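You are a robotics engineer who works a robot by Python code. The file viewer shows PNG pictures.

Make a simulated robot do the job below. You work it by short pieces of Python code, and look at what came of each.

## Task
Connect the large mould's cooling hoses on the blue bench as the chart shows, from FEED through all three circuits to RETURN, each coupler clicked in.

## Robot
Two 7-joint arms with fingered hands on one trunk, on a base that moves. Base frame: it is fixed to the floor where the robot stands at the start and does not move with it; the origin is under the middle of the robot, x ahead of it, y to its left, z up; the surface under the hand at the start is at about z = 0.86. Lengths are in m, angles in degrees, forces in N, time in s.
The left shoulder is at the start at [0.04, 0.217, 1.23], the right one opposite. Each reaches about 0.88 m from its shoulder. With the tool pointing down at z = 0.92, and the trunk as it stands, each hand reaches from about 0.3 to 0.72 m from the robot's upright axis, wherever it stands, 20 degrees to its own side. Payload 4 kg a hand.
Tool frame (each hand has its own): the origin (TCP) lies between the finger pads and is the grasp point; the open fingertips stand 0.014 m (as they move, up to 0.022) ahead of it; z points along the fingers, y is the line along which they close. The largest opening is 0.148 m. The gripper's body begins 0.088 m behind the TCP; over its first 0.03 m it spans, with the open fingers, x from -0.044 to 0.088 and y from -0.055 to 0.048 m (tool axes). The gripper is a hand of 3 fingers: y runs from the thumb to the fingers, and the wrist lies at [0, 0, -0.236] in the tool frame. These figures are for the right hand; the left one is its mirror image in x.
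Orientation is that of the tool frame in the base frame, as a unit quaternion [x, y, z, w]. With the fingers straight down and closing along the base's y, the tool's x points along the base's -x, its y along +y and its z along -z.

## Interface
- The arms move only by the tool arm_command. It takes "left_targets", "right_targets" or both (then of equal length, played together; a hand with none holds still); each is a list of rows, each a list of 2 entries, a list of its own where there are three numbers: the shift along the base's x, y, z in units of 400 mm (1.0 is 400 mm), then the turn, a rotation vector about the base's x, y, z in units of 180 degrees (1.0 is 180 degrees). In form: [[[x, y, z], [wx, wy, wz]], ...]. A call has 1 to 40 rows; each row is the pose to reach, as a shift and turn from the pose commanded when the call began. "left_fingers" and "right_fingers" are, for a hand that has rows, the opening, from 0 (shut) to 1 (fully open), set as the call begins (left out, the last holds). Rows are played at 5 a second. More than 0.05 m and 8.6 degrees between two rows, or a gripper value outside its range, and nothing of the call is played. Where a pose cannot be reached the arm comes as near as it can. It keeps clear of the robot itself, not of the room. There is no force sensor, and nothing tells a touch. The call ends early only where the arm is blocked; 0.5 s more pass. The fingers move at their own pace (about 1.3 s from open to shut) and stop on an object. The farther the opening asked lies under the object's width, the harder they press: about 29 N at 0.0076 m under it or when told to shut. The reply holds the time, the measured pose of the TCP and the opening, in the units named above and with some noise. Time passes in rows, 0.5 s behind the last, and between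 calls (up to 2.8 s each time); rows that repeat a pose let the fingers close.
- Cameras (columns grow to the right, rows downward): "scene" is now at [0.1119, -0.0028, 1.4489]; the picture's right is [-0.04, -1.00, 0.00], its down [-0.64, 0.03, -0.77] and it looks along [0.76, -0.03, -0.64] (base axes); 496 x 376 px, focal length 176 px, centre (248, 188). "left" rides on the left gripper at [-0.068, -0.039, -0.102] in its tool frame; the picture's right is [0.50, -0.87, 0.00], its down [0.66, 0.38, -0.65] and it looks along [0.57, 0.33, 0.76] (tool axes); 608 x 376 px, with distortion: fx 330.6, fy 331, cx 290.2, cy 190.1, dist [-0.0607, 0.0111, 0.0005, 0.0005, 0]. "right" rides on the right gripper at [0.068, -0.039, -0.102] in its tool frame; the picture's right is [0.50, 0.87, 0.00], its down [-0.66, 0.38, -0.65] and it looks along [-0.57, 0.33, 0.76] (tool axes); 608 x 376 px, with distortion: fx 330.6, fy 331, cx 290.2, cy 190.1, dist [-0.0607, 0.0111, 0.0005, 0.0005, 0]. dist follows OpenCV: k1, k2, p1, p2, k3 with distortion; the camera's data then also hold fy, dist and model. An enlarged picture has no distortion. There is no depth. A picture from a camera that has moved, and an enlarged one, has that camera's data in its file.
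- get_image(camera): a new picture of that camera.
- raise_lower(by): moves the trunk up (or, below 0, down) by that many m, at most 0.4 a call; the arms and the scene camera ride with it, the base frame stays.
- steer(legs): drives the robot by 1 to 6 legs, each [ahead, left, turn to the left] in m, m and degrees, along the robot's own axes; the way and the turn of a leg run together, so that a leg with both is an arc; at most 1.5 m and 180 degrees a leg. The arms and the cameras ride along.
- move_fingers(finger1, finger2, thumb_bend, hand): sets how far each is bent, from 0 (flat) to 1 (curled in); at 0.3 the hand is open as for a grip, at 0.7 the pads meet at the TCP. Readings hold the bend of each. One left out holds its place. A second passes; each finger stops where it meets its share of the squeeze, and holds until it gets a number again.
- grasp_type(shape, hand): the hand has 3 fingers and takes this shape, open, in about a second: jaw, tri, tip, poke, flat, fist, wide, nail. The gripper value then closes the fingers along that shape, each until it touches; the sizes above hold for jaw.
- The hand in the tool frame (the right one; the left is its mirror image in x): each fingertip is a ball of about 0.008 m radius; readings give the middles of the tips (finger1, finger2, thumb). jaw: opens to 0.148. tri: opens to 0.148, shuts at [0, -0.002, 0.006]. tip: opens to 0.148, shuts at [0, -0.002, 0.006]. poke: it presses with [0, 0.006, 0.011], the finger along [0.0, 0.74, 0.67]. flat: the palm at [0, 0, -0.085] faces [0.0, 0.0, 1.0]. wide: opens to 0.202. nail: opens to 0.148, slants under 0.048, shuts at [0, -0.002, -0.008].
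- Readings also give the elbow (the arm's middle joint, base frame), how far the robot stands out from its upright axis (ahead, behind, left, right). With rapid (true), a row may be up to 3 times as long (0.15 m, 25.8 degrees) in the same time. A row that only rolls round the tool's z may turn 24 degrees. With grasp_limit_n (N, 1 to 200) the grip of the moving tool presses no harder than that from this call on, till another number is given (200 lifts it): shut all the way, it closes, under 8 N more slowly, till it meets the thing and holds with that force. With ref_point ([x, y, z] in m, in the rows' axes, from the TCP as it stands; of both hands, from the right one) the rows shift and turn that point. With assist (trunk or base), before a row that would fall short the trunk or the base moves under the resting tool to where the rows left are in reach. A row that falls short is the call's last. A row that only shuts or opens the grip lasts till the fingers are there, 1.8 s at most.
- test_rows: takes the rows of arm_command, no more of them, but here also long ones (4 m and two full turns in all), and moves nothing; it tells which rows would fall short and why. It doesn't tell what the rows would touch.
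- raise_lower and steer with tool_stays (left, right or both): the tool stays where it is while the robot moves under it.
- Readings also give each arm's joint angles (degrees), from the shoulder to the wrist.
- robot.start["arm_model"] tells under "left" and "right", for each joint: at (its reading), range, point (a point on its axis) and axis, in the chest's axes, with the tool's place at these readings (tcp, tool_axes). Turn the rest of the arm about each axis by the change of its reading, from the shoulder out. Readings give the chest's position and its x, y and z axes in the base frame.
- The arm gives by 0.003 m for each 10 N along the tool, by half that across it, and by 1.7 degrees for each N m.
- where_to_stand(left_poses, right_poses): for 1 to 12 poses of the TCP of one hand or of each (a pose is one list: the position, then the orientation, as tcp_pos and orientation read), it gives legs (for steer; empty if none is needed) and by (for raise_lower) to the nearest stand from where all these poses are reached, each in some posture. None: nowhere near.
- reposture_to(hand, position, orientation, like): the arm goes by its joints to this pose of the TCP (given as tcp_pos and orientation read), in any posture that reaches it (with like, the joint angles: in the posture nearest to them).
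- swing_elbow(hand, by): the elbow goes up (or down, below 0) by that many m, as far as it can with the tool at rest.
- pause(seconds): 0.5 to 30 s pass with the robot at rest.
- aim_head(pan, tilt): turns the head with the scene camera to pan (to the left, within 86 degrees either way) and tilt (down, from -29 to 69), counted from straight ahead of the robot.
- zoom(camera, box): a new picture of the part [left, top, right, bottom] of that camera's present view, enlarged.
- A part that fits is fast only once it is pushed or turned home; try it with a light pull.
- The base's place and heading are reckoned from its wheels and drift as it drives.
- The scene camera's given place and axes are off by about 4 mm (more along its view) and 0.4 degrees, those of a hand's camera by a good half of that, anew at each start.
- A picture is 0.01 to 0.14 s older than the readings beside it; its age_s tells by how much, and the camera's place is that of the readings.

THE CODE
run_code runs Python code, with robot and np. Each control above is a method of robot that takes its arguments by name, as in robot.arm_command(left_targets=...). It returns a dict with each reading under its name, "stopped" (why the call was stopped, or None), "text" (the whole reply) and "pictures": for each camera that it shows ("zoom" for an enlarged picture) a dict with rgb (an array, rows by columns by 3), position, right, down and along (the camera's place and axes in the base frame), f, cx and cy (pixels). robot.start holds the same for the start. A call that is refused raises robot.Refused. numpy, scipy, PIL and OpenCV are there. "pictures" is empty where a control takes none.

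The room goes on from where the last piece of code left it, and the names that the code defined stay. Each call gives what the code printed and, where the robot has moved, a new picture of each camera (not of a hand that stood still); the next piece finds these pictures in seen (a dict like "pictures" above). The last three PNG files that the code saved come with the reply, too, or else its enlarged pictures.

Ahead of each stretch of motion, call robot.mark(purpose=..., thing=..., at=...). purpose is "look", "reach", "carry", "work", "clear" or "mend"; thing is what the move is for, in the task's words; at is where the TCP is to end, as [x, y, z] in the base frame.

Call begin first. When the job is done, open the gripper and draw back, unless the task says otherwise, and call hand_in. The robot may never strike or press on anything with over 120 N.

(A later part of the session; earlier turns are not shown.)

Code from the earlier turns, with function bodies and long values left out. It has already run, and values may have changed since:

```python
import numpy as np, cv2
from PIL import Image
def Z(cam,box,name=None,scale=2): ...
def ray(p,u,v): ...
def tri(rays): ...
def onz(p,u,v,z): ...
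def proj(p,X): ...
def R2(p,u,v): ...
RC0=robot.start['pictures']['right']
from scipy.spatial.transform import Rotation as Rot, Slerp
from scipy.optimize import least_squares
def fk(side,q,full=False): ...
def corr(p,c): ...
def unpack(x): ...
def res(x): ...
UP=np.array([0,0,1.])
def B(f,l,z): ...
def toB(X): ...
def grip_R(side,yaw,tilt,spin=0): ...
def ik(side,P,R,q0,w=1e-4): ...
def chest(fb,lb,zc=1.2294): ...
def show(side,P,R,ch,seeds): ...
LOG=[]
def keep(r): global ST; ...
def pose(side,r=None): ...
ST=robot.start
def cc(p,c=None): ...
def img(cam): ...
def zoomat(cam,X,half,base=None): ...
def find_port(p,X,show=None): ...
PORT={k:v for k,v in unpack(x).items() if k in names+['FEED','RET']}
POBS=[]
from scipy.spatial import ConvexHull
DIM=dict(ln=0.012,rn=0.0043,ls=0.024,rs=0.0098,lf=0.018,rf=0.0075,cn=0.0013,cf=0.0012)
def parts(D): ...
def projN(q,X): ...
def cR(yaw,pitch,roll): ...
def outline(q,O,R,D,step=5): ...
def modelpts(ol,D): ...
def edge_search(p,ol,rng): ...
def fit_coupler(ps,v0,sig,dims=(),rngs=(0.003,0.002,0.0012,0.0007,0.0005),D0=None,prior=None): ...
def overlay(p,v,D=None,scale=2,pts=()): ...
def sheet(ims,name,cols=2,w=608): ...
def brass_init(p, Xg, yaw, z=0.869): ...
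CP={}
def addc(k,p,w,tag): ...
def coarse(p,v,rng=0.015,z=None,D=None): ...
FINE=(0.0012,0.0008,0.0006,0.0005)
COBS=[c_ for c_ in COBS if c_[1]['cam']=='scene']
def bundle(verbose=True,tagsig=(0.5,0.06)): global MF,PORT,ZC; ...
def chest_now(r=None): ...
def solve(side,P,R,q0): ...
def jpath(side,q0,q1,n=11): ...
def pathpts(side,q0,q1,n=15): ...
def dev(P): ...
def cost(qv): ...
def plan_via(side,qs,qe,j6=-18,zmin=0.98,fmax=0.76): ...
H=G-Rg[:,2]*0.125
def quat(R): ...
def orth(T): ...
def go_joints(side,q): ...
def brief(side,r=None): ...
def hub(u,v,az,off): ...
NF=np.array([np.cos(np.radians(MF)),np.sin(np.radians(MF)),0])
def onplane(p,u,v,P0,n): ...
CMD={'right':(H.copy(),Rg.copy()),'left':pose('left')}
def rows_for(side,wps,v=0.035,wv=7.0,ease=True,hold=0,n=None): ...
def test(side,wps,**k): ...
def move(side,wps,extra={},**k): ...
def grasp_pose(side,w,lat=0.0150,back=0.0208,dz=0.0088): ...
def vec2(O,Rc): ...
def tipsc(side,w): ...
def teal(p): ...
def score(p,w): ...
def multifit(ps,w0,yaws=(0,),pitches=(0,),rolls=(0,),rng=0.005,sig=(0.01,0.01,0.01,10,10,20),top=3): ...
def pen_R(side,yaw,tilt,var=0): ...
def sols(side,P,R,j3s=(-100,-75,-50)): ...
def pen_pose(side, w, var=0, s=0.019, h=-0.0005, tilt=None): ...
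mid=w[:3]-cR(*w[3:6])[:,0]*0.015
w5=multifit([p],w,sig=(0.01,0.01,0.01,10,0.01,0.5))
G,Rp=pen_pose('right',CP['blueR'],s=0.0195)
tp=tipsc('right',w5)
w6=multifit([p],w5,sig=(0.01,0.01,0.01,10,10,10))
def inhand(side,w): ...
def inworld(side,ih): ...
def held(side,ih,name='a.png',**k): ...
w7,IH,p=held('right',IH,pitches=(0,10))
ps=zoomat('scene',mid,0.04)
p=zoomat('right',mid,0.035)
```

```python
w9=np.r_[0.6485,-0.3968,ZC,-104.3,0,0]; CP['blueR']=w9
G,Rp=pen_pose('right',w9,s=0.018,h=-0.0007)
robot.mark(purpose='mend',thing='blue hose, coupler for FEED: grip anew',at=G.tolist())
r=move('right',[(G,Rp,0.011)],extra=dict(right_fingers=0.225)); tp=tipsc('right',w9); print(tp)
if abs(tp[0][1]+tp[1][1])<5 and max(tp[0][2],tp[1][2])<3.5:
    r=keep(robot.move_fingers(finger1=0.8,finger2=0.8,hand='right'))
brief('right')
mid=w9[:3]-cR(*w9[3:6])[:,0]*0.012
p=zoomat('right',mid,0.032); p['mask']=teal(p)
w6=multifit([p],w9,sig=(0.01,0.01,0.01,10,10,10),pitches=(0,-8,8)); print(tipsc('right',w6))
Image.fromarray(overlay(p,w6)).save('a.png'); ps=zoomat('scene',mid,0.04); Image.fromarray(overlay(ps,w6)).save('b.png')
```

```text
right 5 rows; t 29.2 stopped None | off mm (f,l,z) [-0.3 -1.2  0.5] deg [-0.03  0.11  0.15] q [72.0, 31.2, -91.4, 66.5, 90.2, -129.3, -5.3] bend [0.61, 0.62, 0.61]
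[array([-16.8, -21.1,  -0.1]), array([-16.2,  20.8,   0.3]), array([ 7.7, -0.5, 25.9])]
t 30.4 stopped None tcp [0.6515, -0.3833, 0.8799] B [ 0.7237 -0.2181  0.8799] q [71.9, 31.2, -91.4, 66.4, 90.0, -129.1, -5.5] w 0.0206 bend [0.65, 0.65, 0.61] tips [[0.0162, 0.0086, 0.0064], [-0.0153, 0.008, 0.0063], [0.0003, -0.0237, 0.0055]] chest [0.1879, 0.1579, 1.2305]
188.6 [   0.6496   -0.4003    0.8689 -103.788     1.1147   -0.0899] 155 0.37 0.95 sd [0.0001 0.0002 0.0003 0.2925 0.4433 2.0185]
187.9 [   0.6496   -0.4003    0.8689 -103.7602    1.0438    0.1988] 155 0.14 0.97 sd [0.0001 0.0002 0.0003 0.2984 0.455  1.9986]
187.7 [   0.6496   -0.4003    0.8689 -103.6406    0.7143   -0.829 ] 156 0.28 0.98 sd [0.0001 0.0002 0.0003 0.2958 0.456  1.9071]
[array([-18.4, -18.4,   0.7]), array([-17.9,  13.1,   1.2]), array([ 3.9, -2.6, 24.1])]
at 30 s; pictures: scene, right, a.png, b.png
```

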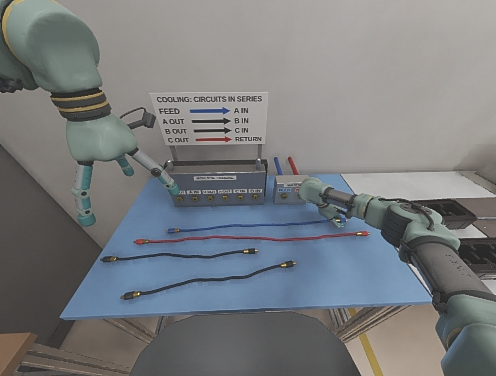

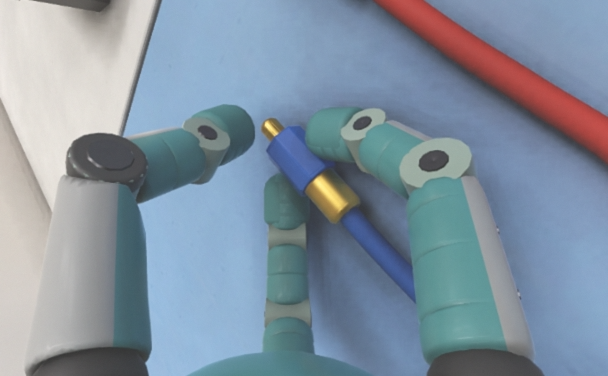

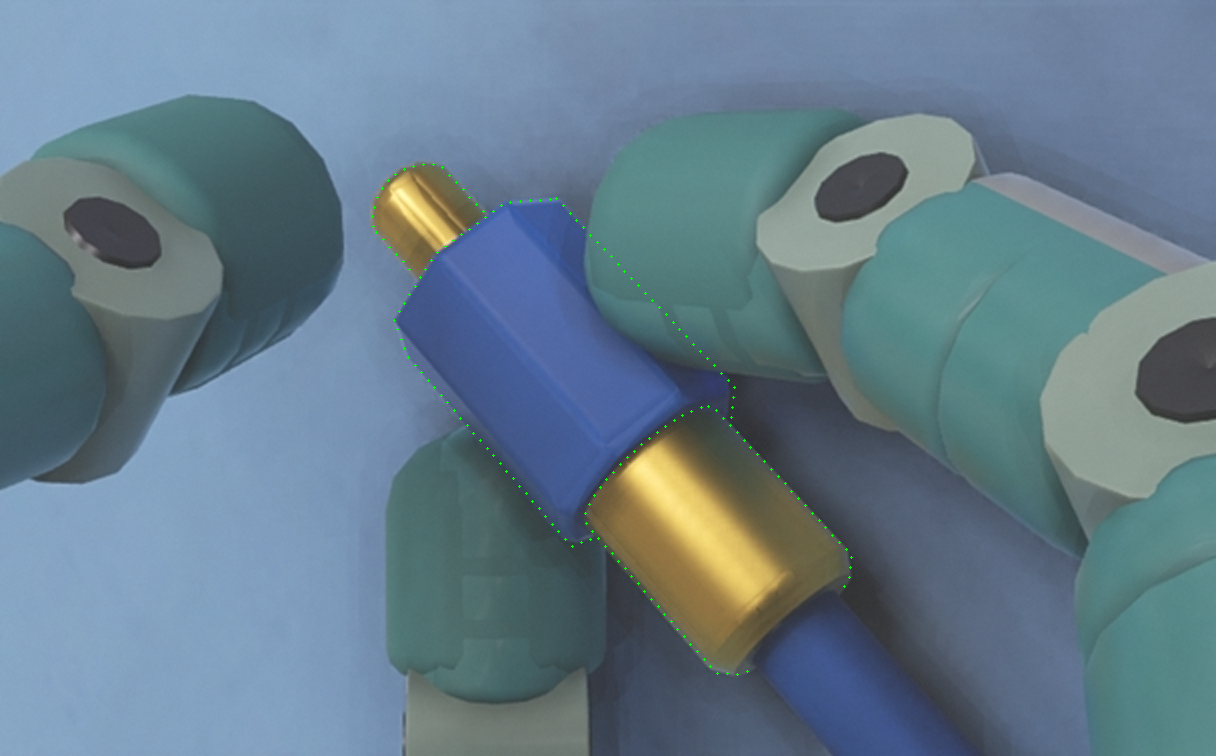

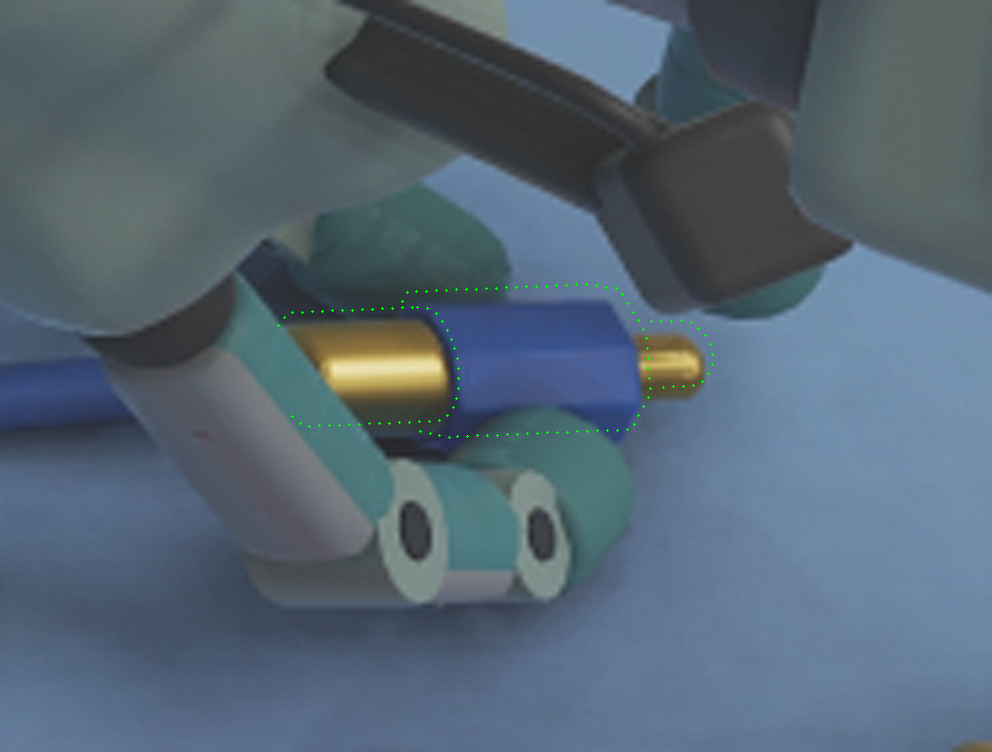

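```python
print(ST['text'])
r=keep(robot.move_fingers(finger1=0.9,finger2=0.9,hand='right')); brief('right')
p=zoomat('right',mid,0.032); p['mask']=teal(p)
w6=multifit([p],w6,sig=(0.01,0.01,0.01,10,10,10),pitches=(0,-8,8),top=1); print(tipsc('right',w6))
Image.fromarray(overlay(p,w6)).save('a.png')
```

```text
time_s: 30.4
left_tcp_pos: [0.6193, 0.279, 1.2165]
left_orientation: [0.12, 0.993, -0.001, -0.001]
left_gripper_width: 0.148
left_shape: jaw
left_bend: [0.3, 0.3, 0.3]
left_fingertips: [[-0.0708, 0.0412, 0.0063], [0.0705, 0.0404, 0.0055], [-0.0005, -0.0812, 0.0055]]
left_joint angles: [119.7, 46.6, -85.7, 112.1, -109.8, 133.2, -68.8]
left_elbow: [0.5614, 0.5415, 1.3669]
right_tcp_pos: [0.6515, -0.3833, 0.8799]
right_orientation: [0.113, 0.913, -0.388, -0.049]
right_gripper_width: 0.0206
right_shape: fingers
right_bend: [0.65, 0.65, 0.61]
right_fingertips: [[0.0162, 0.0086, 0.0064], [-0.0153, 0.008, 0.0063], [0.0003, -0.0237, 0.0055]]
right_joint angles: [71.9, 31.2, -91.4, 66.4, 90.0, -129.1, -5.5]
right_elbow: [0.434, -0.2955, 1.1273]
trunk travel left (down, up): [-0.4, 0.106]
robot x, y, heading: [0.1796, 0.1541, -14.0]
stands out: [0.642, 0.276, 0.528, 0.448]
chest position: [0.1879, 0.1579, 1.2305]
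chest axes: [[0.9707, -0.2404, -0.0047], [0.2404, 0.9707, -0.0001], [0.0046, -0.0011, 1.0]]
head pan, tilt: [-2.3, 39.8]
t 31.2 stopped None tcp [0.6517, -0.3833, 0.8799] B [ 0.7239 -0.218   0.8799] q [71.9, 31.2, -91.4, 66.4, 90.0, -129.1, -5.5] w 0.0161 bend [0.67, 0.67, 0.61] tips [[0.0152, 0.0031, 0.0056], [-0.0144, 0.002, 0.0054], [0.0003, -0.0237, 0.0055]] chest [0.1879, 0.1579, 1.2305]
169.7 [   0.6489   -0.4026    0.874  -103.9242    4.4828    2.9019] 142 0.3 0.99 sd [0.0001 0.0002 0.0003 0.3252 0.5143 2.137 ]
[array([-17.6, -17.1,   2. ]), array([-16.8,  12.5,   1.3]), array([ 2.5, -1.3, 19.1])]
at 31 s; pictures: scene, right, a.png
```

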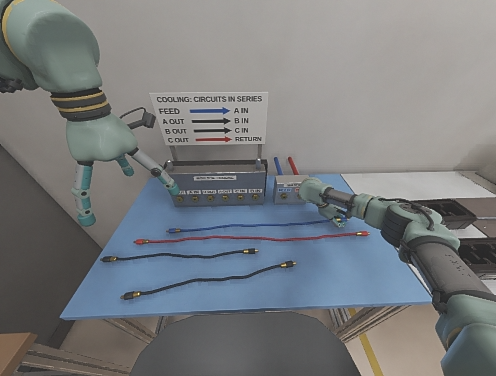

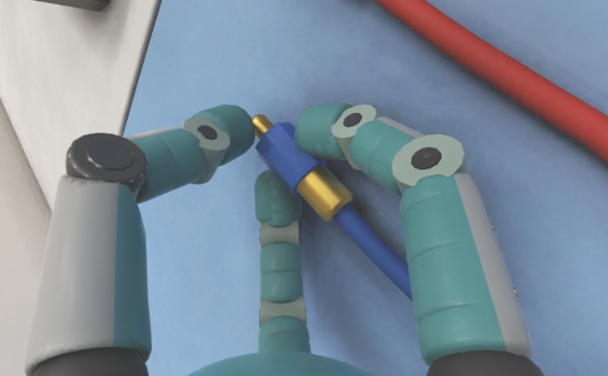

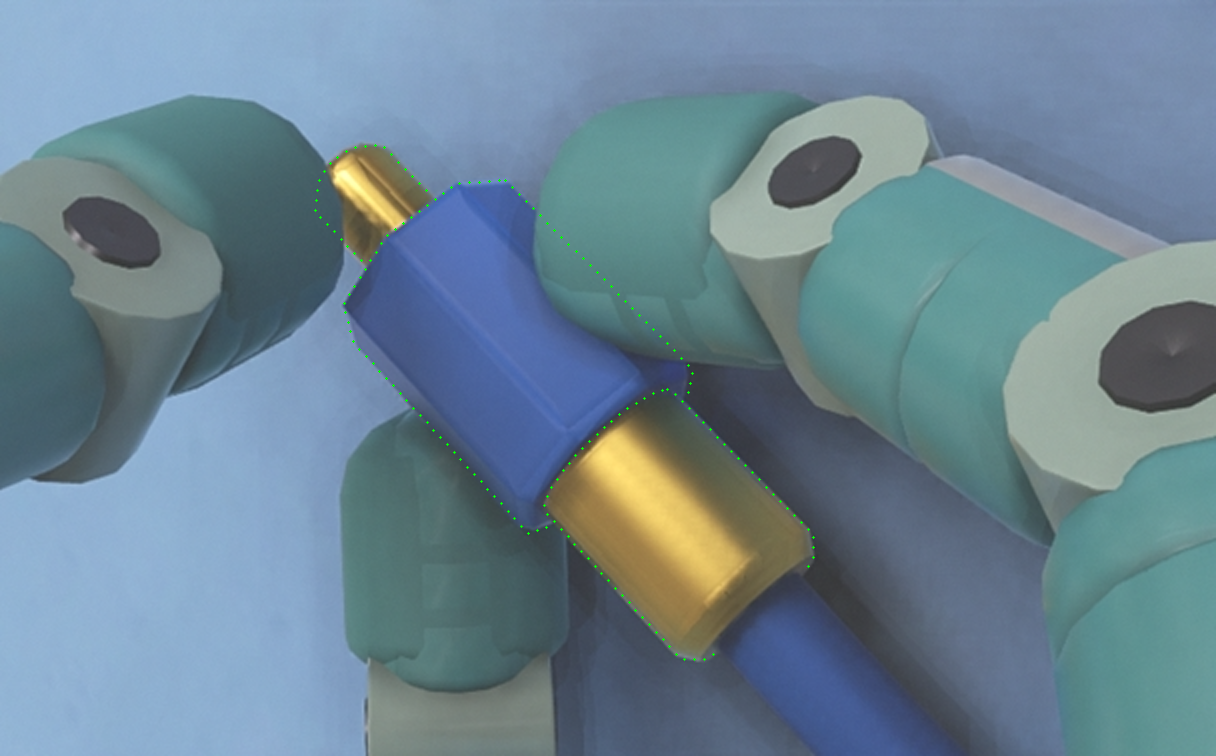

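```python
IH=inhand('right',w6)
robot.mark(purpose='carry',thing='blue hose, coupler for FEED',at=(PORT['FEED']-NF*0.05+UP*0.011).tolist())
r=move('right',[(G+UP*0.03,Rp,0.012)]); brief('right')
w7,IH,p=held('right',IH,pitches=(0,10))
```

```text
right 4 rows; t 32.5 stopped None | off mm (f,l,z) [-1.3  0.7 -1. ] deg [-0.04  0.05  0.29] q [74.8, 32.6, -91.5, 69.9, 95.1, -134.2, -2.2] bend [0.66, 0.67, 0.61]
t 32.5 stopped None tcp [0.6508, -0.3823, 0.9089] B [ 0.7228 -0.2173  0.9089] q [74.8, 32.6, -91.5, 69.9, 95.1, -134.2, -2.2] w 0.0166 bend [0.66, 0.67, 0.61] tips [[0.015, 0.0042, 0.0056], [-0.0134, 0.003, 0.0047], [0.0003, -0.0237, 0.0055]] chest [0.1879, 0.158, 1.2305]
190.8 [   0.6489   -0.4013    0.9032 -104.7525    6.2858    3.7038] 156 0.45 0.99 sd [0.0001 0.0002 0.0003 0.2963 0.4732 2.2654]
shift in hand mm [-0.5  0.8  0.2] turn (roll,-pitch,yaw) [ 0.7 -1.9 -0.9] tips [array([-17.6, -17.9,   1.9]), array([-17.6,  10.5,   1.5]), array([ 3.6, -1.8, 18.8])]
at 32 s; pictures: scene, right, a.png
```

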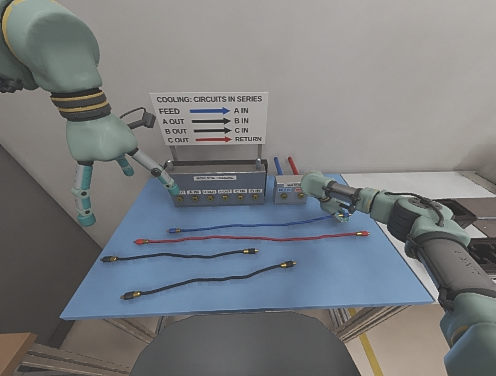

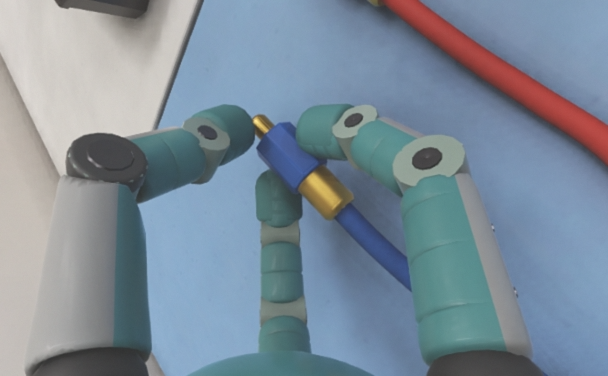

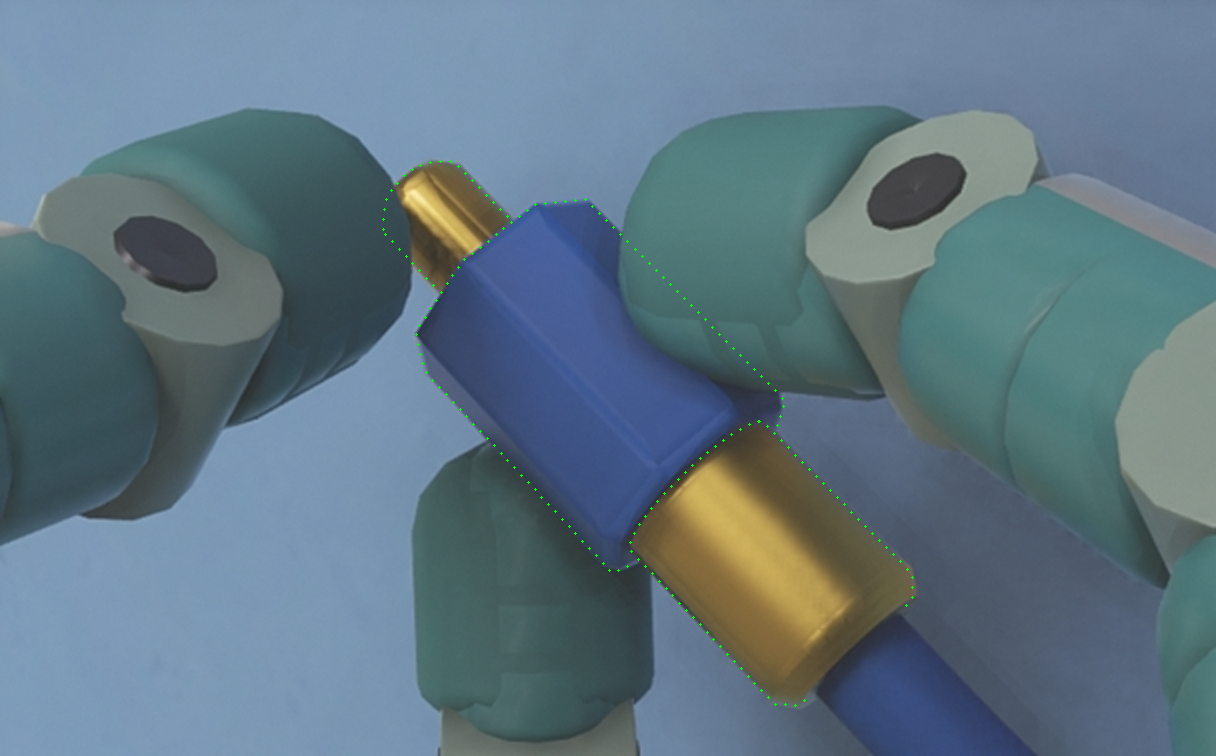

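```python
def tool_for(ih,O,yaw,pitch,roll):
    R=cR(yaw,pitch,roll)@ih[1].T; return np.array(O)-R@ih[0],R
def carry_path(side,ih,Oe,ctrl,roll=None,n=10,lead=0.85):
    P0,R0=CMD[side]; w=vec2(P0+R0@ih[0],R0@ih[1]); roll=w[5] if roll is None else roll
    dy=(MF-w[3]+180)%360-180; pts=np.array([w[:3]]+list(ctrl)+[Oe]); wps=[]
    from math import comb
    m=len(pts)-1
    for t in np.linspace(0,1,n+1)[1:]:
        O=sum(comb(m,i)*t**i*(1-t)**(m-i)*pts[i] for i in range(m+1)); u=min(1,t/lead)
        wps.append(tool_for(ih,O,w[3]+dy*u,w[4]*(1-u),w[5]+(roll-w[5])*u))
    return wps
Oe=PORT['FEED']-NF*(0.012+0.03)
wps=carry_path('right',IH,Oe,[B(0.69,-0.12,0.925),B(0.70,0.012,0.925)])
test('right',wps,v=0.03,wv=6.5)
robot.mark(purpose='carry',thing='blue hose, coupler for FEED',at=wps[-1][0].tolist())
r=move('right',wps,v=0.03,wv=6.5,hold=1); brief('right')
w7,IH,p=held('right',IH,pitches=(0,8),yaws=(0,))
```

```text
16 rows: every row is in reach
right fingertips at the last pose, as now bent (base frame): [[0.739, -0.187, 0.919], [0.745, -0.159, 0.921], [0.763, -0.178, 0.937]]
right 17 rows; t 36.3 stopped None | off mm (f,l,z) [-0.7 -0.5  1. ] deg [ 0.02 -0.01 -0.12] q [72.2, 40.1, -87.0, 105.3, 60.7, -83.4, -82.9] bend [0.66, 0.67, 0.61]
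t 36.3 stopped None tcp [0.7403, -0.1728, 0.9276] B [0.7602 0.0074 0.9276] q [72.2, 40.1, -87.0, 105.3, 60.7, -83.4, -82.9] w 0.0167 bend [0.66, 0.67, 0.61] tips [[0.015, 0.0042, 0.0056], [-0.0134, 0.003, 0.0047], [0.0003, -0.0237, 0.0055]] chest [0.1874, 0.1581, 1.2305]
204.3 [  0.7596  -0.1755   0.9189 -14.5861   1.0846   3.7996] 154 0.05 1.0 sd [0.0001 0.0001 0.0003 0.2774 0.4412 2.1995]
shift in hand mm [ 1.3 -1.1 -0.9] turn (roll,-pitch,yaw) [ 0.  -1.1 -0.6] tips [array([-18.6, -17. ,   3.1]), array([-18.9,  11.4,   2.8]), array([ 2.8, -0.7, 19.6])]
at 36 s; pictures: scene, right, a.png
```

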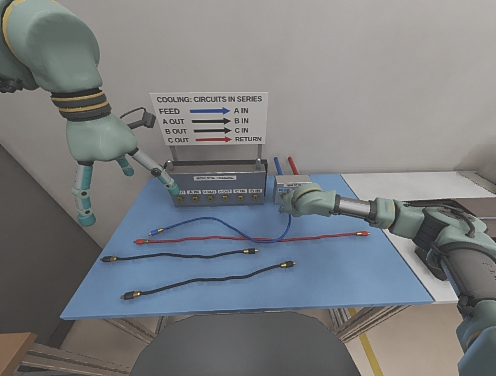

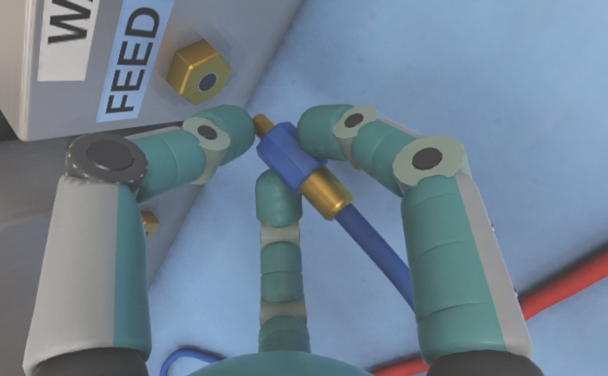

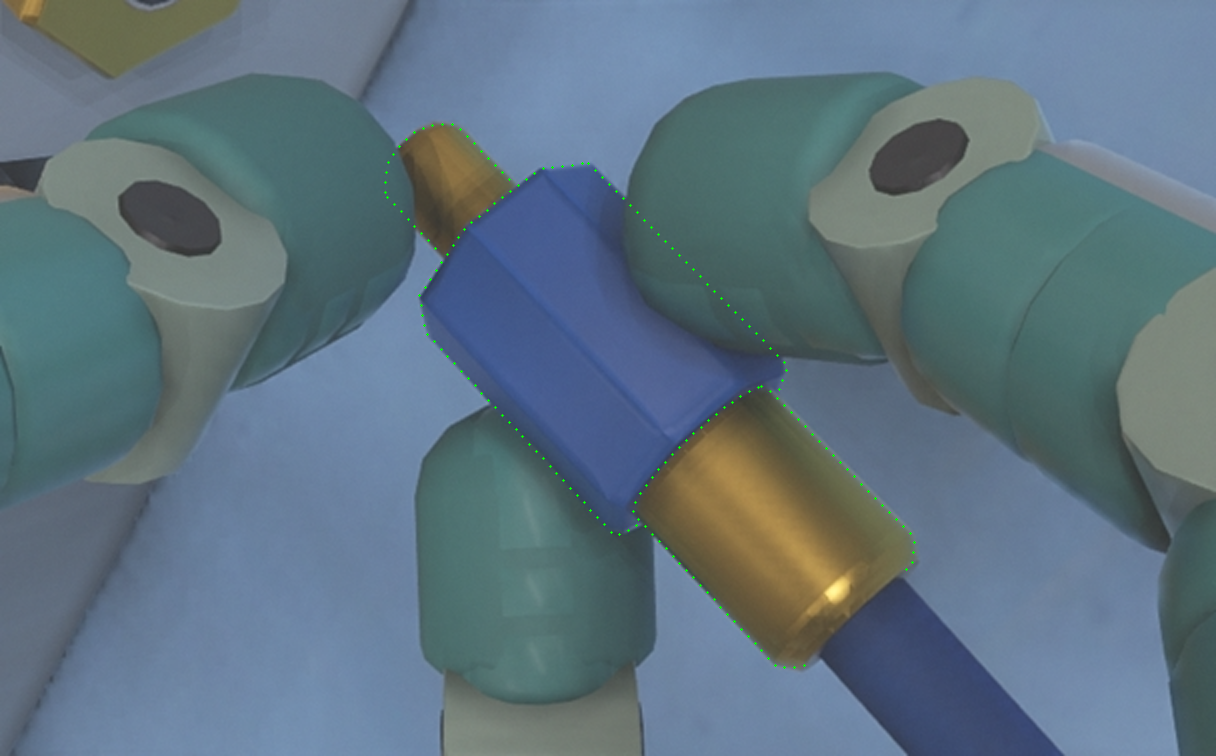

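```python
pf=zoomat('right',PORT['FEED'],0.025); o=find_port(pf,PORT['FEED']); print(o[0],o[1],proj(cc(pf),PORT['FEED']))
im=overlay(pf,None,pts=[PORT['FEED']])
for q in o[2]: cv2.circle(im,tuple(int(t*2) for t in q),1,(255,0,0),-1)
Image.fromarray(im).save('a.png')
for i,r in enumerate(LOG): print(i,r['time_s'],list(r['pictures'].keys()),r['right_tcp_pos'],r['pictures']['right']['position'] if 'right' in r['pictures'] else None)
print(pf['position'])
P,R=pose('right'); print(R.T@(pf['position']-P),R.T@pf['along'],R.T@pf['right'])
```

```text
[292.5352 199.47  ] 0.009743864999171674 [310.3441 193.507 ]
0 2.3 [] [0.4991, -0.0598, 1.2369] None
1 7.4 [] [0.6143, -0.2097, 1.0713] None
2 11.3 [] [0.6686, -0.3228, 0.9854] None
3 12.8 [] [0.6684, -0.3231, 0.9852] None
4 15.1 [] [0.6634, -0.3676, 0.8775] None
5 16.6 [] [0.664, -0.3677, 0.8795] None
6 18.1 [] [0.6644, -0.3675, 0.8995] None
7 19.4 [] [0.6648, -0.3677, 0.8852] None
8 20.9 [] [0.6666, -0.365, 0.881] None
9 24.2 [] [0.6513, -0.3742, 0.9151] None
10 25.7 [] [0.6522, -0.3776, 0.8797] None
11 26.6 [] [0.6519, -0.3761, 0.8797] None
12 27.9 [] [0.6514, -0.3762, 0.9201] None
13 29.2 [] [0.6514, -0.3844, 0.8804] None
14 30.4 [] [0.6515, -0.3833, 0.8799] None
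15 31.2 [] [0.6517, -0.3833, 0.8799] None
16 32.5 [] [0.6508, -0.3823, 0.9089] None
17 36.3 [] [0.7403, -0.1728, 0.9276] None
[ 0.6916 -0.2303  1.0302]
[ 0.0669 -0.0393 -0.1009] [-0.5677  0.3259  0.756 ] [0.498  0.8672 0.0003]
at 36 s; pictures: a.png
```

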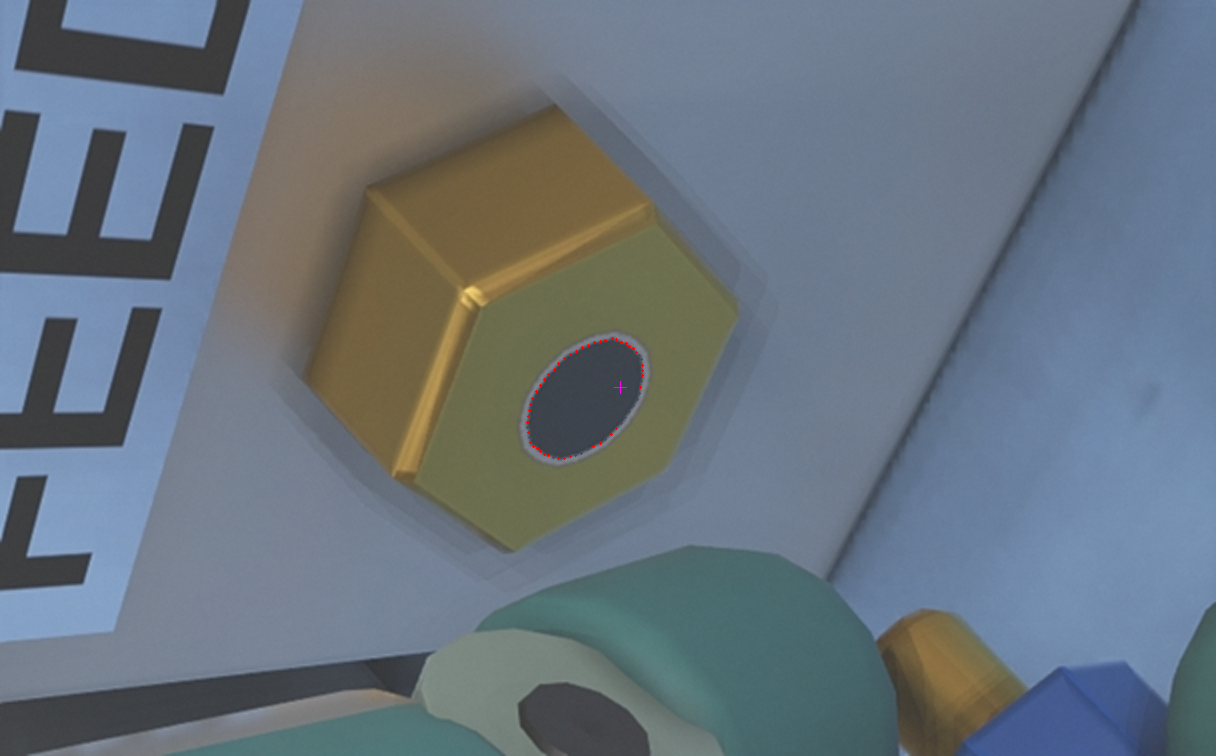

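```python
Pc,Rc_=CMD['right']; print('vs commanded',Rc_.T@(pf['position']-Pc),Rc_.T@pf['along'],Rc_.T@pf['right'])
p2=[c_ for c_ in COBS if c_[3]=='v2'][0][1]; R2_=grip_R('right',-102.2857,20)
print('hover vs commanded',R2_.T@(p2['position']-H),R2_.T@p2['along'],R2_.T@p2['right'])
P,R=pose('right',LOG[3]); print('hover vs reading',R.T@(p2['position']-P),R.T@p2['along'])
p1=[c_ for c_ in COBS if c_[3]=='v1' and c_[1]['cam']=='right'][0][1]
P,R=pose('right',LOG[0]); print('v1 vs reading',R.T@(p1['position']-P),R.T@p1['along'])
P,R=pose('right',robot.start); print('v0 vs reading',R.T@(RC0['position']-P),R.T@RC0['along'])
P,R=pose('left',robot.start); L0=robot.start['pictures']['left']; print('left v0 vs reading',R.T@(L0['position']-P),R.T@L0['along'],R.T@L0['right'])
pl_=img('left'); P,R=pose('left'); print('left now',pl_['position'],R.T@(pl_['position']-P),R.T@pl_['along'])
pl1=[c_ for c_ in COBS if c_[1]['cam']=='left'][0][1]; print('left v1',pl1['position'],LOG[0]['left_tcp_pos'],ST['left_tcp_pos'])
print([r['left_tcp_pos'] for r in LOG])
print(seen['right']['position'],seen['right']['age_s'],pf['age_s'])
```

```text
vs commanded [ 0.0673 -0.0393 -0.1022] [-0.5675  0.3247  0.7566] [ 0.4964  0.8681 -0.0002]
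hover vs commanded [ 0.0684 -0.0381 -0.1017] [-0.5673  0.326   0.7562] [ 0.4975  0.8674 -0.0008]
hover vs reading [ 0.0676 -0.0385 -0.1014] [-0.566   0.3306  0.7553]
v1 vs reading [ 0.0682 -0.0378 -0.1029] [-0.5666  0.3275  0.7561]
v0 vs reading [ 0.0673 -0.0382 -0.1036] [-0.5633  0.3268  0.7589]
left v0 vs reading [-0.0673 -0.0405 -0.1015] [0.5658 0.3276 0.7566] [ 0.5005 -0.8657  0.0007]
left now [0.6766 0.2236 1.3192] [-0.069  -0.0404 -0.1026] [0.5662 0.3282 0.7562]
left v1 [0.6798 0.2246 1.3181] [0.6215, 0.2807, 1.2156] [0.619, 0.2791, 1.2166]
[[0.6215, 0.2807, 1.2156], [0.6187, 0.2779, 1.218], [0.6196, 0.2784, 1.2168], [0.6196, 0.2783, 1.2169], [0.6195, 0.2784, 1.2169], [0.6208, 0.2786, 1.2176], [0.62, 0.2783, 1.2183], [0.6192, 0.2808, 1.217], [0.6201, 0.2804, 1.2172], [0.6197, 0.2799, 1.2175], [0.6196, 0.28, 1.2175], [0.6197, 0.28, 1.2174], [0.6197, 0.2799, 1.2175], [0.6196, 0.2801, 1.2175], [0.6193, 0.279, 1.2165], [0.6194, 0.279, 1.2165], [0.6193, 0.2791, 1.2165], [0.619, 0.2791, 1.2166]]
[ 0.6916 -0.2303  1.0302] 0.043 0.043
at 36 s; pictures: none, as the robot has not moved
```

```python
HD=dict(R=0.0146,L=0.012,c=0.0006,rd=0.005,e=0.0003)
def hexpts(D):
    t=np.arange(6)*np.pi/3
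    def ring(x,r,t=t): return np.c_[np.full(len(t),x),r*np.cos(t),r*np.sin(t)]
    return [np.vstack([ring(D['e'],D['R']-D['c']/0.866),ring(D['e']+D['c'],D['R']),ring(D['e']+D['L'],D['R'])]),ring(0,D['rd'],np.arange(48)*np.pi/24)]
def hex_outline(q,O,R,D,step):
    out=[]
    for i,P in enumerate(hexpts(D)):
        uv=projN(q,O+P@R.T); V=ConvexHull(uv).vertices; carry=0
        for a_,b_ in zip(V,np.roll(V,-1)):
            L=np.linalg.norm(uv[b_]-uv[a_]); s=carry; tg=(uv[b_]-uv[a_])/L
            while s<L:
                w=s/L; pt=uv[a_]*(1-w)+uv[b_]*w; s+=step; out.append((i,a_,b_,w,pt[0],pt[1],tg[1],-tg[0]))
            carry=s-L
    return np.array(out)
def fit_hex(p,X0,sig=(0.01,0.01,0.01),dims=(),rngs=(0.0015,0.0008,0.0005,0.0004),depth=None,disc=True,yawsig=0.01):
    D=dict(HD); q=cc(p); v=np.r_[X0,MF,[D[k] for k in dims]]
    for rg in rngs:
        D.update(dict(zip(dims,v[4:]))); s=q['f']/((v[:3]-q['position'])@q['along'])
        ol=hex_outline(q,v[:3],cR(v[3],0,0),D,max(2,s*0.0006))
        if not disc or rg>0.0005: ol=ol[ol[:,0]==0]
        T_,ok=edge_search(p,ol,max(2.5,rg*s)); ol=ol[ok];T_=T_[ok]
        def f(w):
            Dd=dict(D);Dd.update(dict(zip(dims,w[4:]))); ps=hexpts(Dd)
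            M=np.array([ps[int(o[0])][int(o[1])]*(1-o[3])+ps[int(o[0])][int(o[2])]*o[3] for o in ol])
            return ((projN(q,w[:3]+M@cR(w[3],0,0).T)-T_)*ol[:,6:8]).sum(1)/max(1,s*0.00015)
        def g(w):
            r=f(w); c_=max(1.0,rg/0.0006); r=np.sign(r)*c_*np.sqrt(np.log1p((r/c_)**2))
            ex=[] if depth is None else [((w[:3]-X0)@q['along'])/1e-5]
            return np.r_[r*0.5,(w[:3]-X0)/np.array(sig),(w[3]-MF)/yawsig,ex,(w[4:]-[HD[k] for k in dims])/0.001]
        v=least_squares(g,v,x_scale=np.r_[[1e-3]*3,1,[1e-3]*len(dims)],max_nfev=15).x
    r=f(v); D.update(dict(zip(dims,v[4:])))
    return v,dict(n=len(r),med=float(np.median(np.abs(r))),inl=float((np.abs(r)<1.5).mean()),D=D)
def hex_overlay(p,v,D=None,im=None):
    im=overlay(p,None) if im is None else im
    for o in hex_outline(cc(p),v[:3],cR(v[3],0,0),D or HD,5): cv2.circle(im,(int(o[4]*2),int(o[5]*2)),1,(255,0,0),-1)
    return im
POBS.append(('FEED',pf,o[0],'v3')); K,T=bundle()
dd=[]
for k,p,uv,tag in POBS:
    if tag=='v1':
        v,info=fit_hex(p,PORT[k],dims=('R','L','rd','e'),depth=True); dd.append(v[4:]); 
dd=np.array(dd)*1e3; print('scene',dd[:8].mean(0),dd[:8].std(0),'right',dd[8:].mean(0),dd[8:].std(0))
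v,info=fit_hex(pf,PORT['FEED'],dims=('R','L','rd','e','c'),depth=True,yawsig=3); print(v[:4],v[4:]*1e3,info['med'],info['inl'])
Image.fromarray(hex_overlay(pf,v,info['D'])).save('a.png')
p=zoomat('right',w7[:3]-NF*0.013,0.03); p['mask']=teal(p)
w7,i7=fit_coupler([p],w7,(0.01,0.01,0.01,10,10,10),rngs=(0.002,)+FINE); print(w7,i7['med'])
w,i2=fit_coupler([p],w7,[1e-5,1e-5,1e-5,10,10,10],rngs=(0.0006,0.0005),dims=('ln','rn','ls','rs','lf','rf')); print(w[3:6],w[6:]*1e3,i2['med'])
```

```text
scene [ 0.8003 -1.2146  5.3184  0.3264 -0.214  -0.2417] +- [1.14 1.69 1.23 0.11 0.1  0.09]
right [ 0.406  -0.0512 -1.8301 -0.0735 -0.1126  0.1407] +- [0.63 0.95 1.04 0.1  0.1  0.09]
left [ 0.3596  0.7777 -0.2991 -0.023   0.0561 -0.18  ] +- [1.41 1.44 1.68 0.17 0.17 0.12]
f0,l0,zp,yaw,dl,lf,lr,zc,f1 [ 0.821   0.4679  0.9202 -0.2397  0.0658  0.0126 -0.0632  0.8687  0.8211] -13.733313408819882 
 sd [0.0007 0.0017 0.0012 0.0022 0.0001 0.0015 0.0015 0.0013 0.0007] 0.12402030102745185 base [-0.8945  0.6245  0.0034] rms 0.28167026375728965 0.8864069265424687
scene [14.7475 11.6571  4.8626  0.5869] [0.0723 0.187  0.0252 0.0717] right [14.7977 11.6017  4.8955  0.6107] [0.0602 0.1667 0.0077 0.0871]
[  0.8006  -0.1826   0.9203 -13.6781] [14.6573 11.734   4.8781  0.3244  1.0693] 0.19970825536670264 1.0
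[  0.7586  -0.1758   0.9187 -14.4637   1.051    4.1   ] 0.04736686355324102
[-14.5426   1.1914   3.7788] [11.9867  4.3115 23.9557  9.889  18.037   7.4013] 0.05643689574803745
at 36 s; pictures: a.png
```

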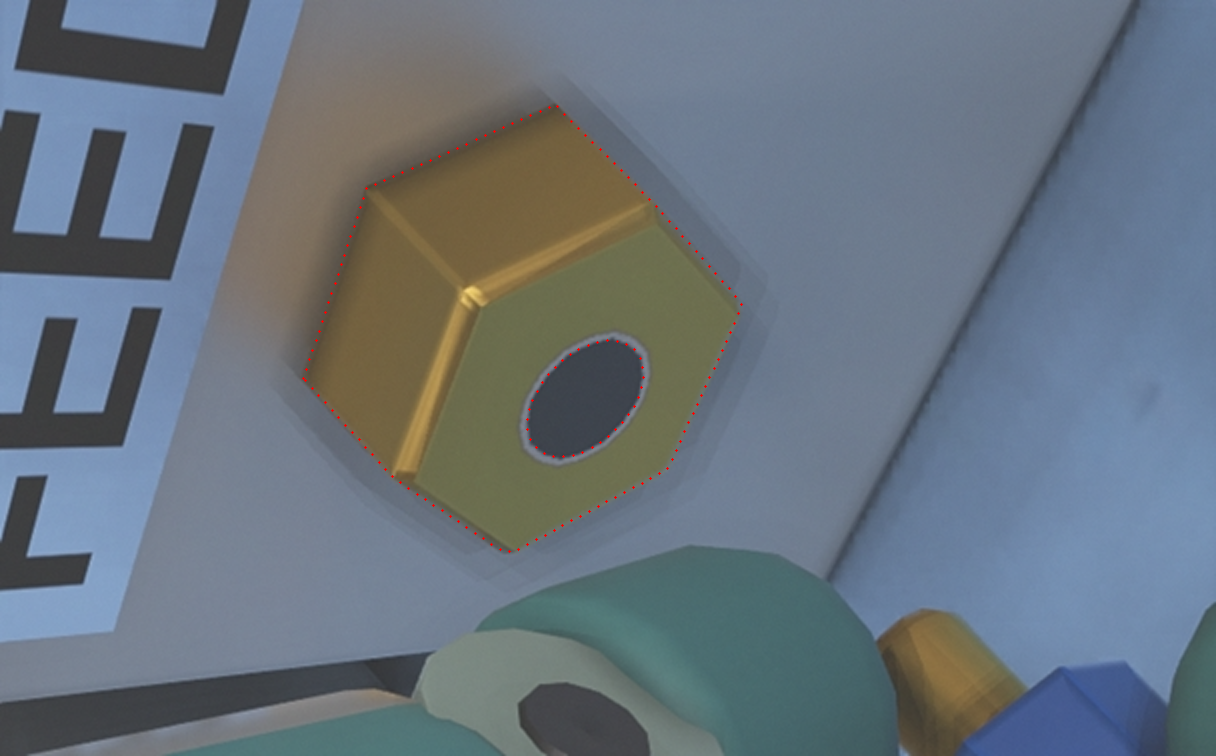

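```python
HD.update(R=0.01470,L=0.0117,rd=0.004885,e=0.00035,c=0.00107); DIM.update(rn=0.0043,rs=0.00987)
NF=np.array([np.cos(np.radians(MF)),np.sin(np.radians(MF)),0]); NL=np.cross(UP,NF)
def rel(w,X):
    Rc=cR(*w[3:6]); tip=w[:3]+Rc[:,0]*0.012-X
    return np.array([tip@NF,tip@NL,tip[2]])*1e3
def servo(side,w,X,depth,dl=0,dz=0,pitch=0,ang=True):
    # tool pose that takes the measured coupler w to the port's axis, the nipple's tip 'depth' past the hole's mouth
    Pc,Rc=CMD[side]; ih=(Rc.T@(w[:3]-Pc),Rc.T@cR(*w[3:6]))
    yw,pt=(MF,pitch) if ang else (w[3],w[4])
    O=X+NF*depth+NL*dl+UP*dz-cR(yw,pt,0)[:,0]*0.012
    return tool_for(ih,O,yw,pt,w[5])
def look(side,k,wguess,pitches=(0,),name='a.png',port=True,half=0.03):
    base=img(side); p=zoomat(side,wguess[:3]-NF*0.011,half,base); p['mask']=teal(p)
    w=multifit([p],wguess,pitches=pitches,sig=(0.01,0.01,0.01,10,10,10),top=1,rng=0.004)
    X=PORT[k]; ims=[overlay(p,w)]
    if port:
        pf=zoomat(side,PORT[k],0.025,base); m=teal(pf).astype(np.uint8); q=cc(pf)
        for P_ in parts(DIM): cv2.fillConvexPoly(m,cv2.convexHull(projN(q,w[:3]+P_@cR(*w[3:6]).T).astype(np.int32)),1)
        pf['mask']=cv2.dilate(m,np.ones((7,7),np.uint8))>0
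        v,info=fit_hex(pf,PORT[k],sig=(0.001,0.001,0.001),rngs=(0.002,0.0012,0.0008,0.0005,0.0004)); X=v[:3]
        print('port seen - known (f,l,z) mm',(toB(X-PORT[k])*1e3).round(1),info['n'],round(info['med'],2),round(info['inl'],2))
        Image.fromarray(hex_overlay(pf,v,im=overlay(pf,w))).save('b.png')
    Image.fromarray(ims[0]).save(name)
    print('tip - port (in,left,up) mm',rel(w,X).round(1),'yaw',round(w[3]-MF,1),'pitch',round(w[4],1),'roll',round(w[5],1))
    return w,X
def predict(side,w,old):
    Pc,Rc=CMD[side]; return vec2(Pc+Rc@old[1].T@(w[:3]-old[0]),Rc@old[1].T@cR(*w[3:6]))
w,X=look('right','FEED',w7)
old=CMD['right']; tp=servo('right',w,X,-0.004)
robot.mark(purpose='carry',thing='blue hose, coupler into FEED',at=tp[0].tolist())
r=move('right',[tp],v=0.01); 
w,X=look('right','FEED',predict('right',w,old))
```

```text
204.6 [  0.7586  -0.1757   0.9186 -14.365    0.9716   3.8109] 153 0.03 1.0 sd [0.0001 0.0001 0.0003 0.275  0.4384 2.2013]
port seen - known (f,l,z) mm [ 0.1  0.2 -0.1] 198 0.13 1.0
tip - port (in,left,up) mm [-30.6  -3.6  -1.3] yaw -0.6 pitch 1.0 roll 3.8
right 4 rows; t 37.6 stopped None | off mm (f,l,z) [-0.6  0.4  0. ] deg [ 0.08 -0.23  0.11] q [73.4, 37.6, -86.5, 98.3, 62.5, -79.6, -89.0] bend [0.66, 0.67, 0.61]
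199.5 [  0.7856  -0.1781   0.9201 -13.7068   0.6771   3.4613] 152 0.1 0.99 sd [0.0001 0.0001 0.0003 0.2956 0.4706 2.2828]
port seen - known (f,l,z) mm [0.3 0.1 0.6] 104 0.14 1.0
tip - port (in,left,up) mm [-4.   0.8 -0.5] yaw 0.0 pitch 0.7 roll 3.5
at 38 s; pictures: scene, right, b.png, a.png
```

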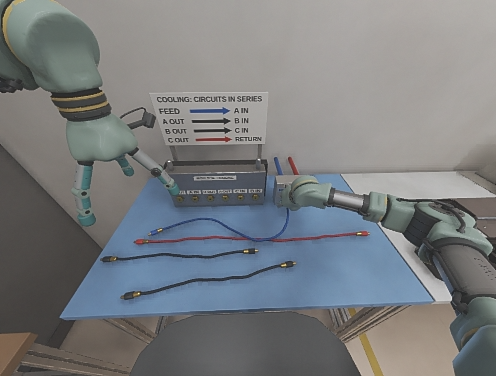

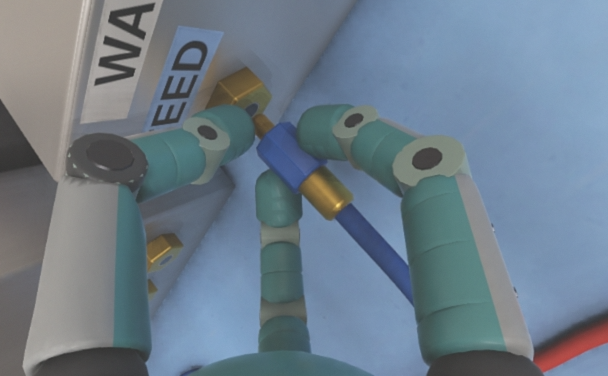

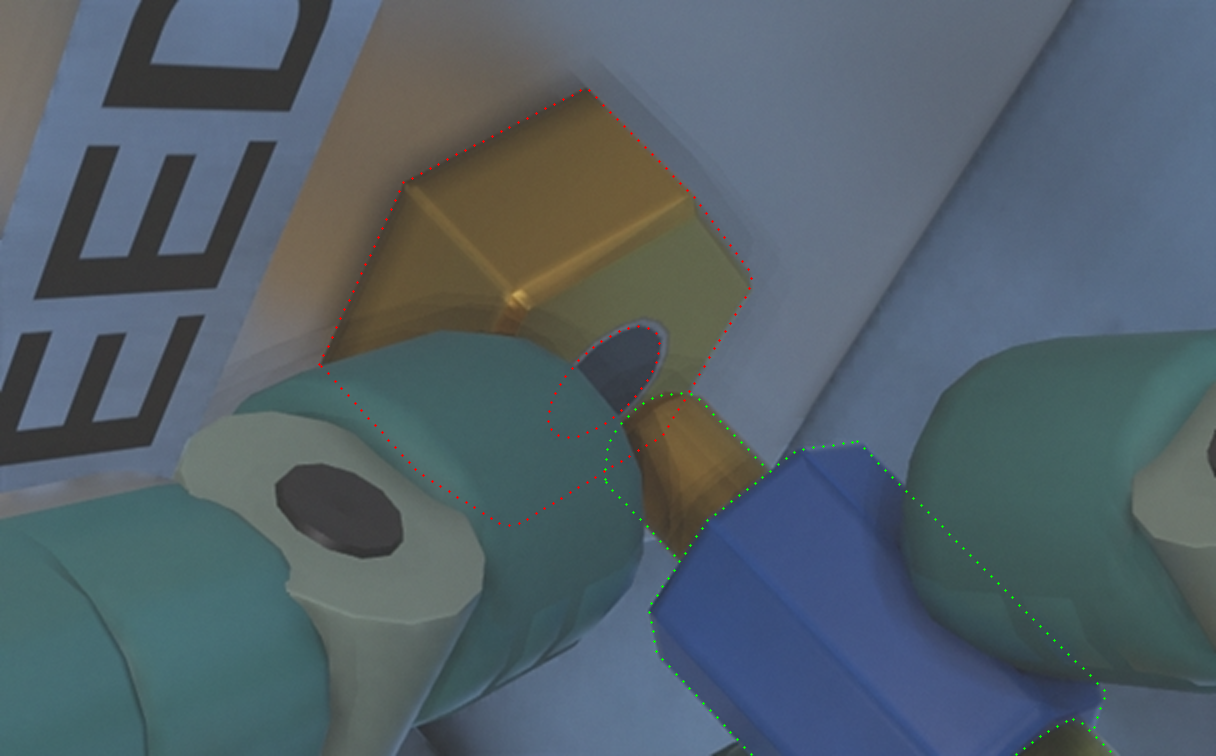

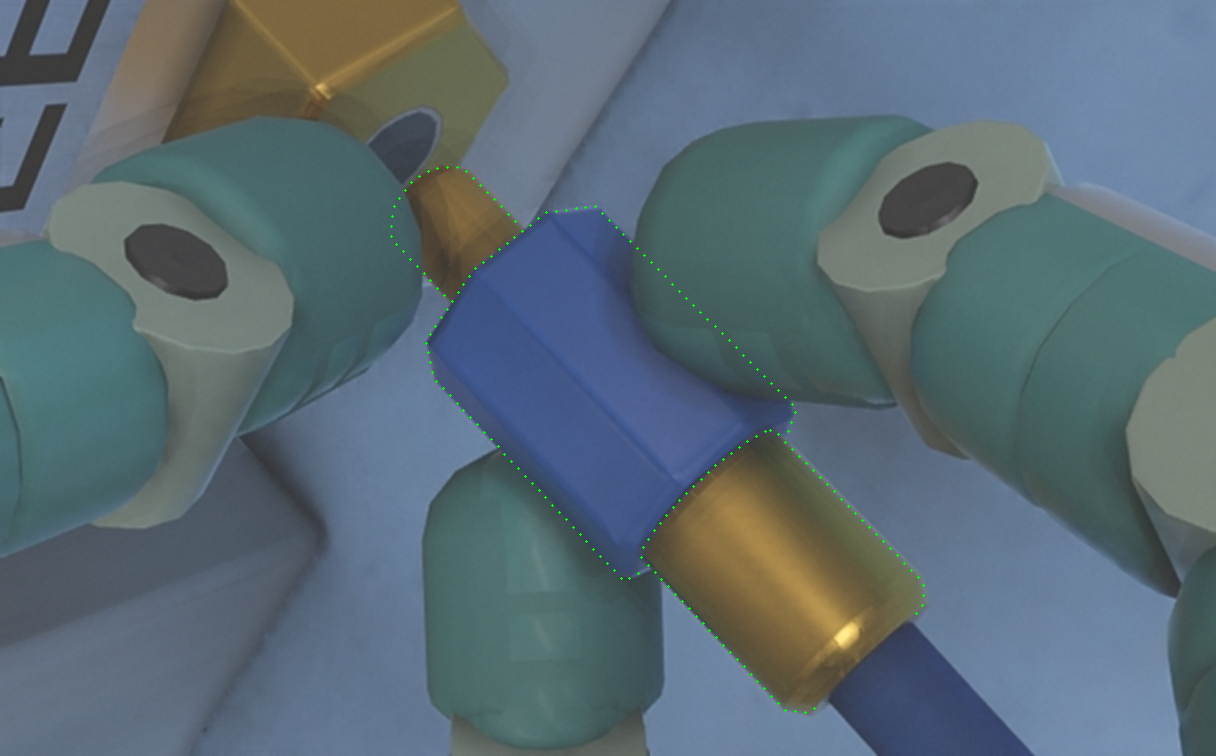

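```python
old=CMD['right']; t1=servo('right',w,X,-0.001); t2=servo('right',w,X,0.006)
robot.mark(purpose='work',thing='blue hose, coupler into FEED',at=servo('right',w,X,0.012)[0].tolist())
r=move('right',[t1,t2],v=0.003,ease=False); brief('right')
w,X=look('right','FEED',predict('right',w,old))
```

```text
right 4 rows; t 38.8 stopped None | off mm (f,l,z) [-2.9  2.1  1. ] deg [ 0.11  0.09 -0.1 ] q [74.1, 36.6, -86.4, 95.4, 64.5, -78.6, -91.4] bend [0.66, 0.67, 0.61]
t 38.8 stopped None tcp [0.7752, -0.1761, 0.9302] B [0.7949 0.0125 0.9302] q [74.1, 36.6, -86.4, 95.4, 64.5, -78.6, -91.4] w 0.0183 bend [0.66, 0.67, 0.61] tips [[0.0151, 0.0058, 0.0065], [-0.0144, 0.0037, 0.0046], [0.0003, -0.0237, 0.0055]] chest [0.1863, 0.1583, 1.2312]
200.8 [  0.7924  -0.1808   0.9201 -14.1675   0.8956   4.6201] 154 0.11 0.99 sd [0.0001 0.0002 0.0003 0.3262 0.5322 2.6105]
port seen - known (f,l,z) mm [ 1.7 -0.4  0.3] 71 0.15 1.0
tip - port (in,left,up) mm [ 1.9  0.1 -0.1] yaw -0.4 pitch 0.9 roll 4.6
at 39 s; pictures: scene, right, b.png, a.png
```

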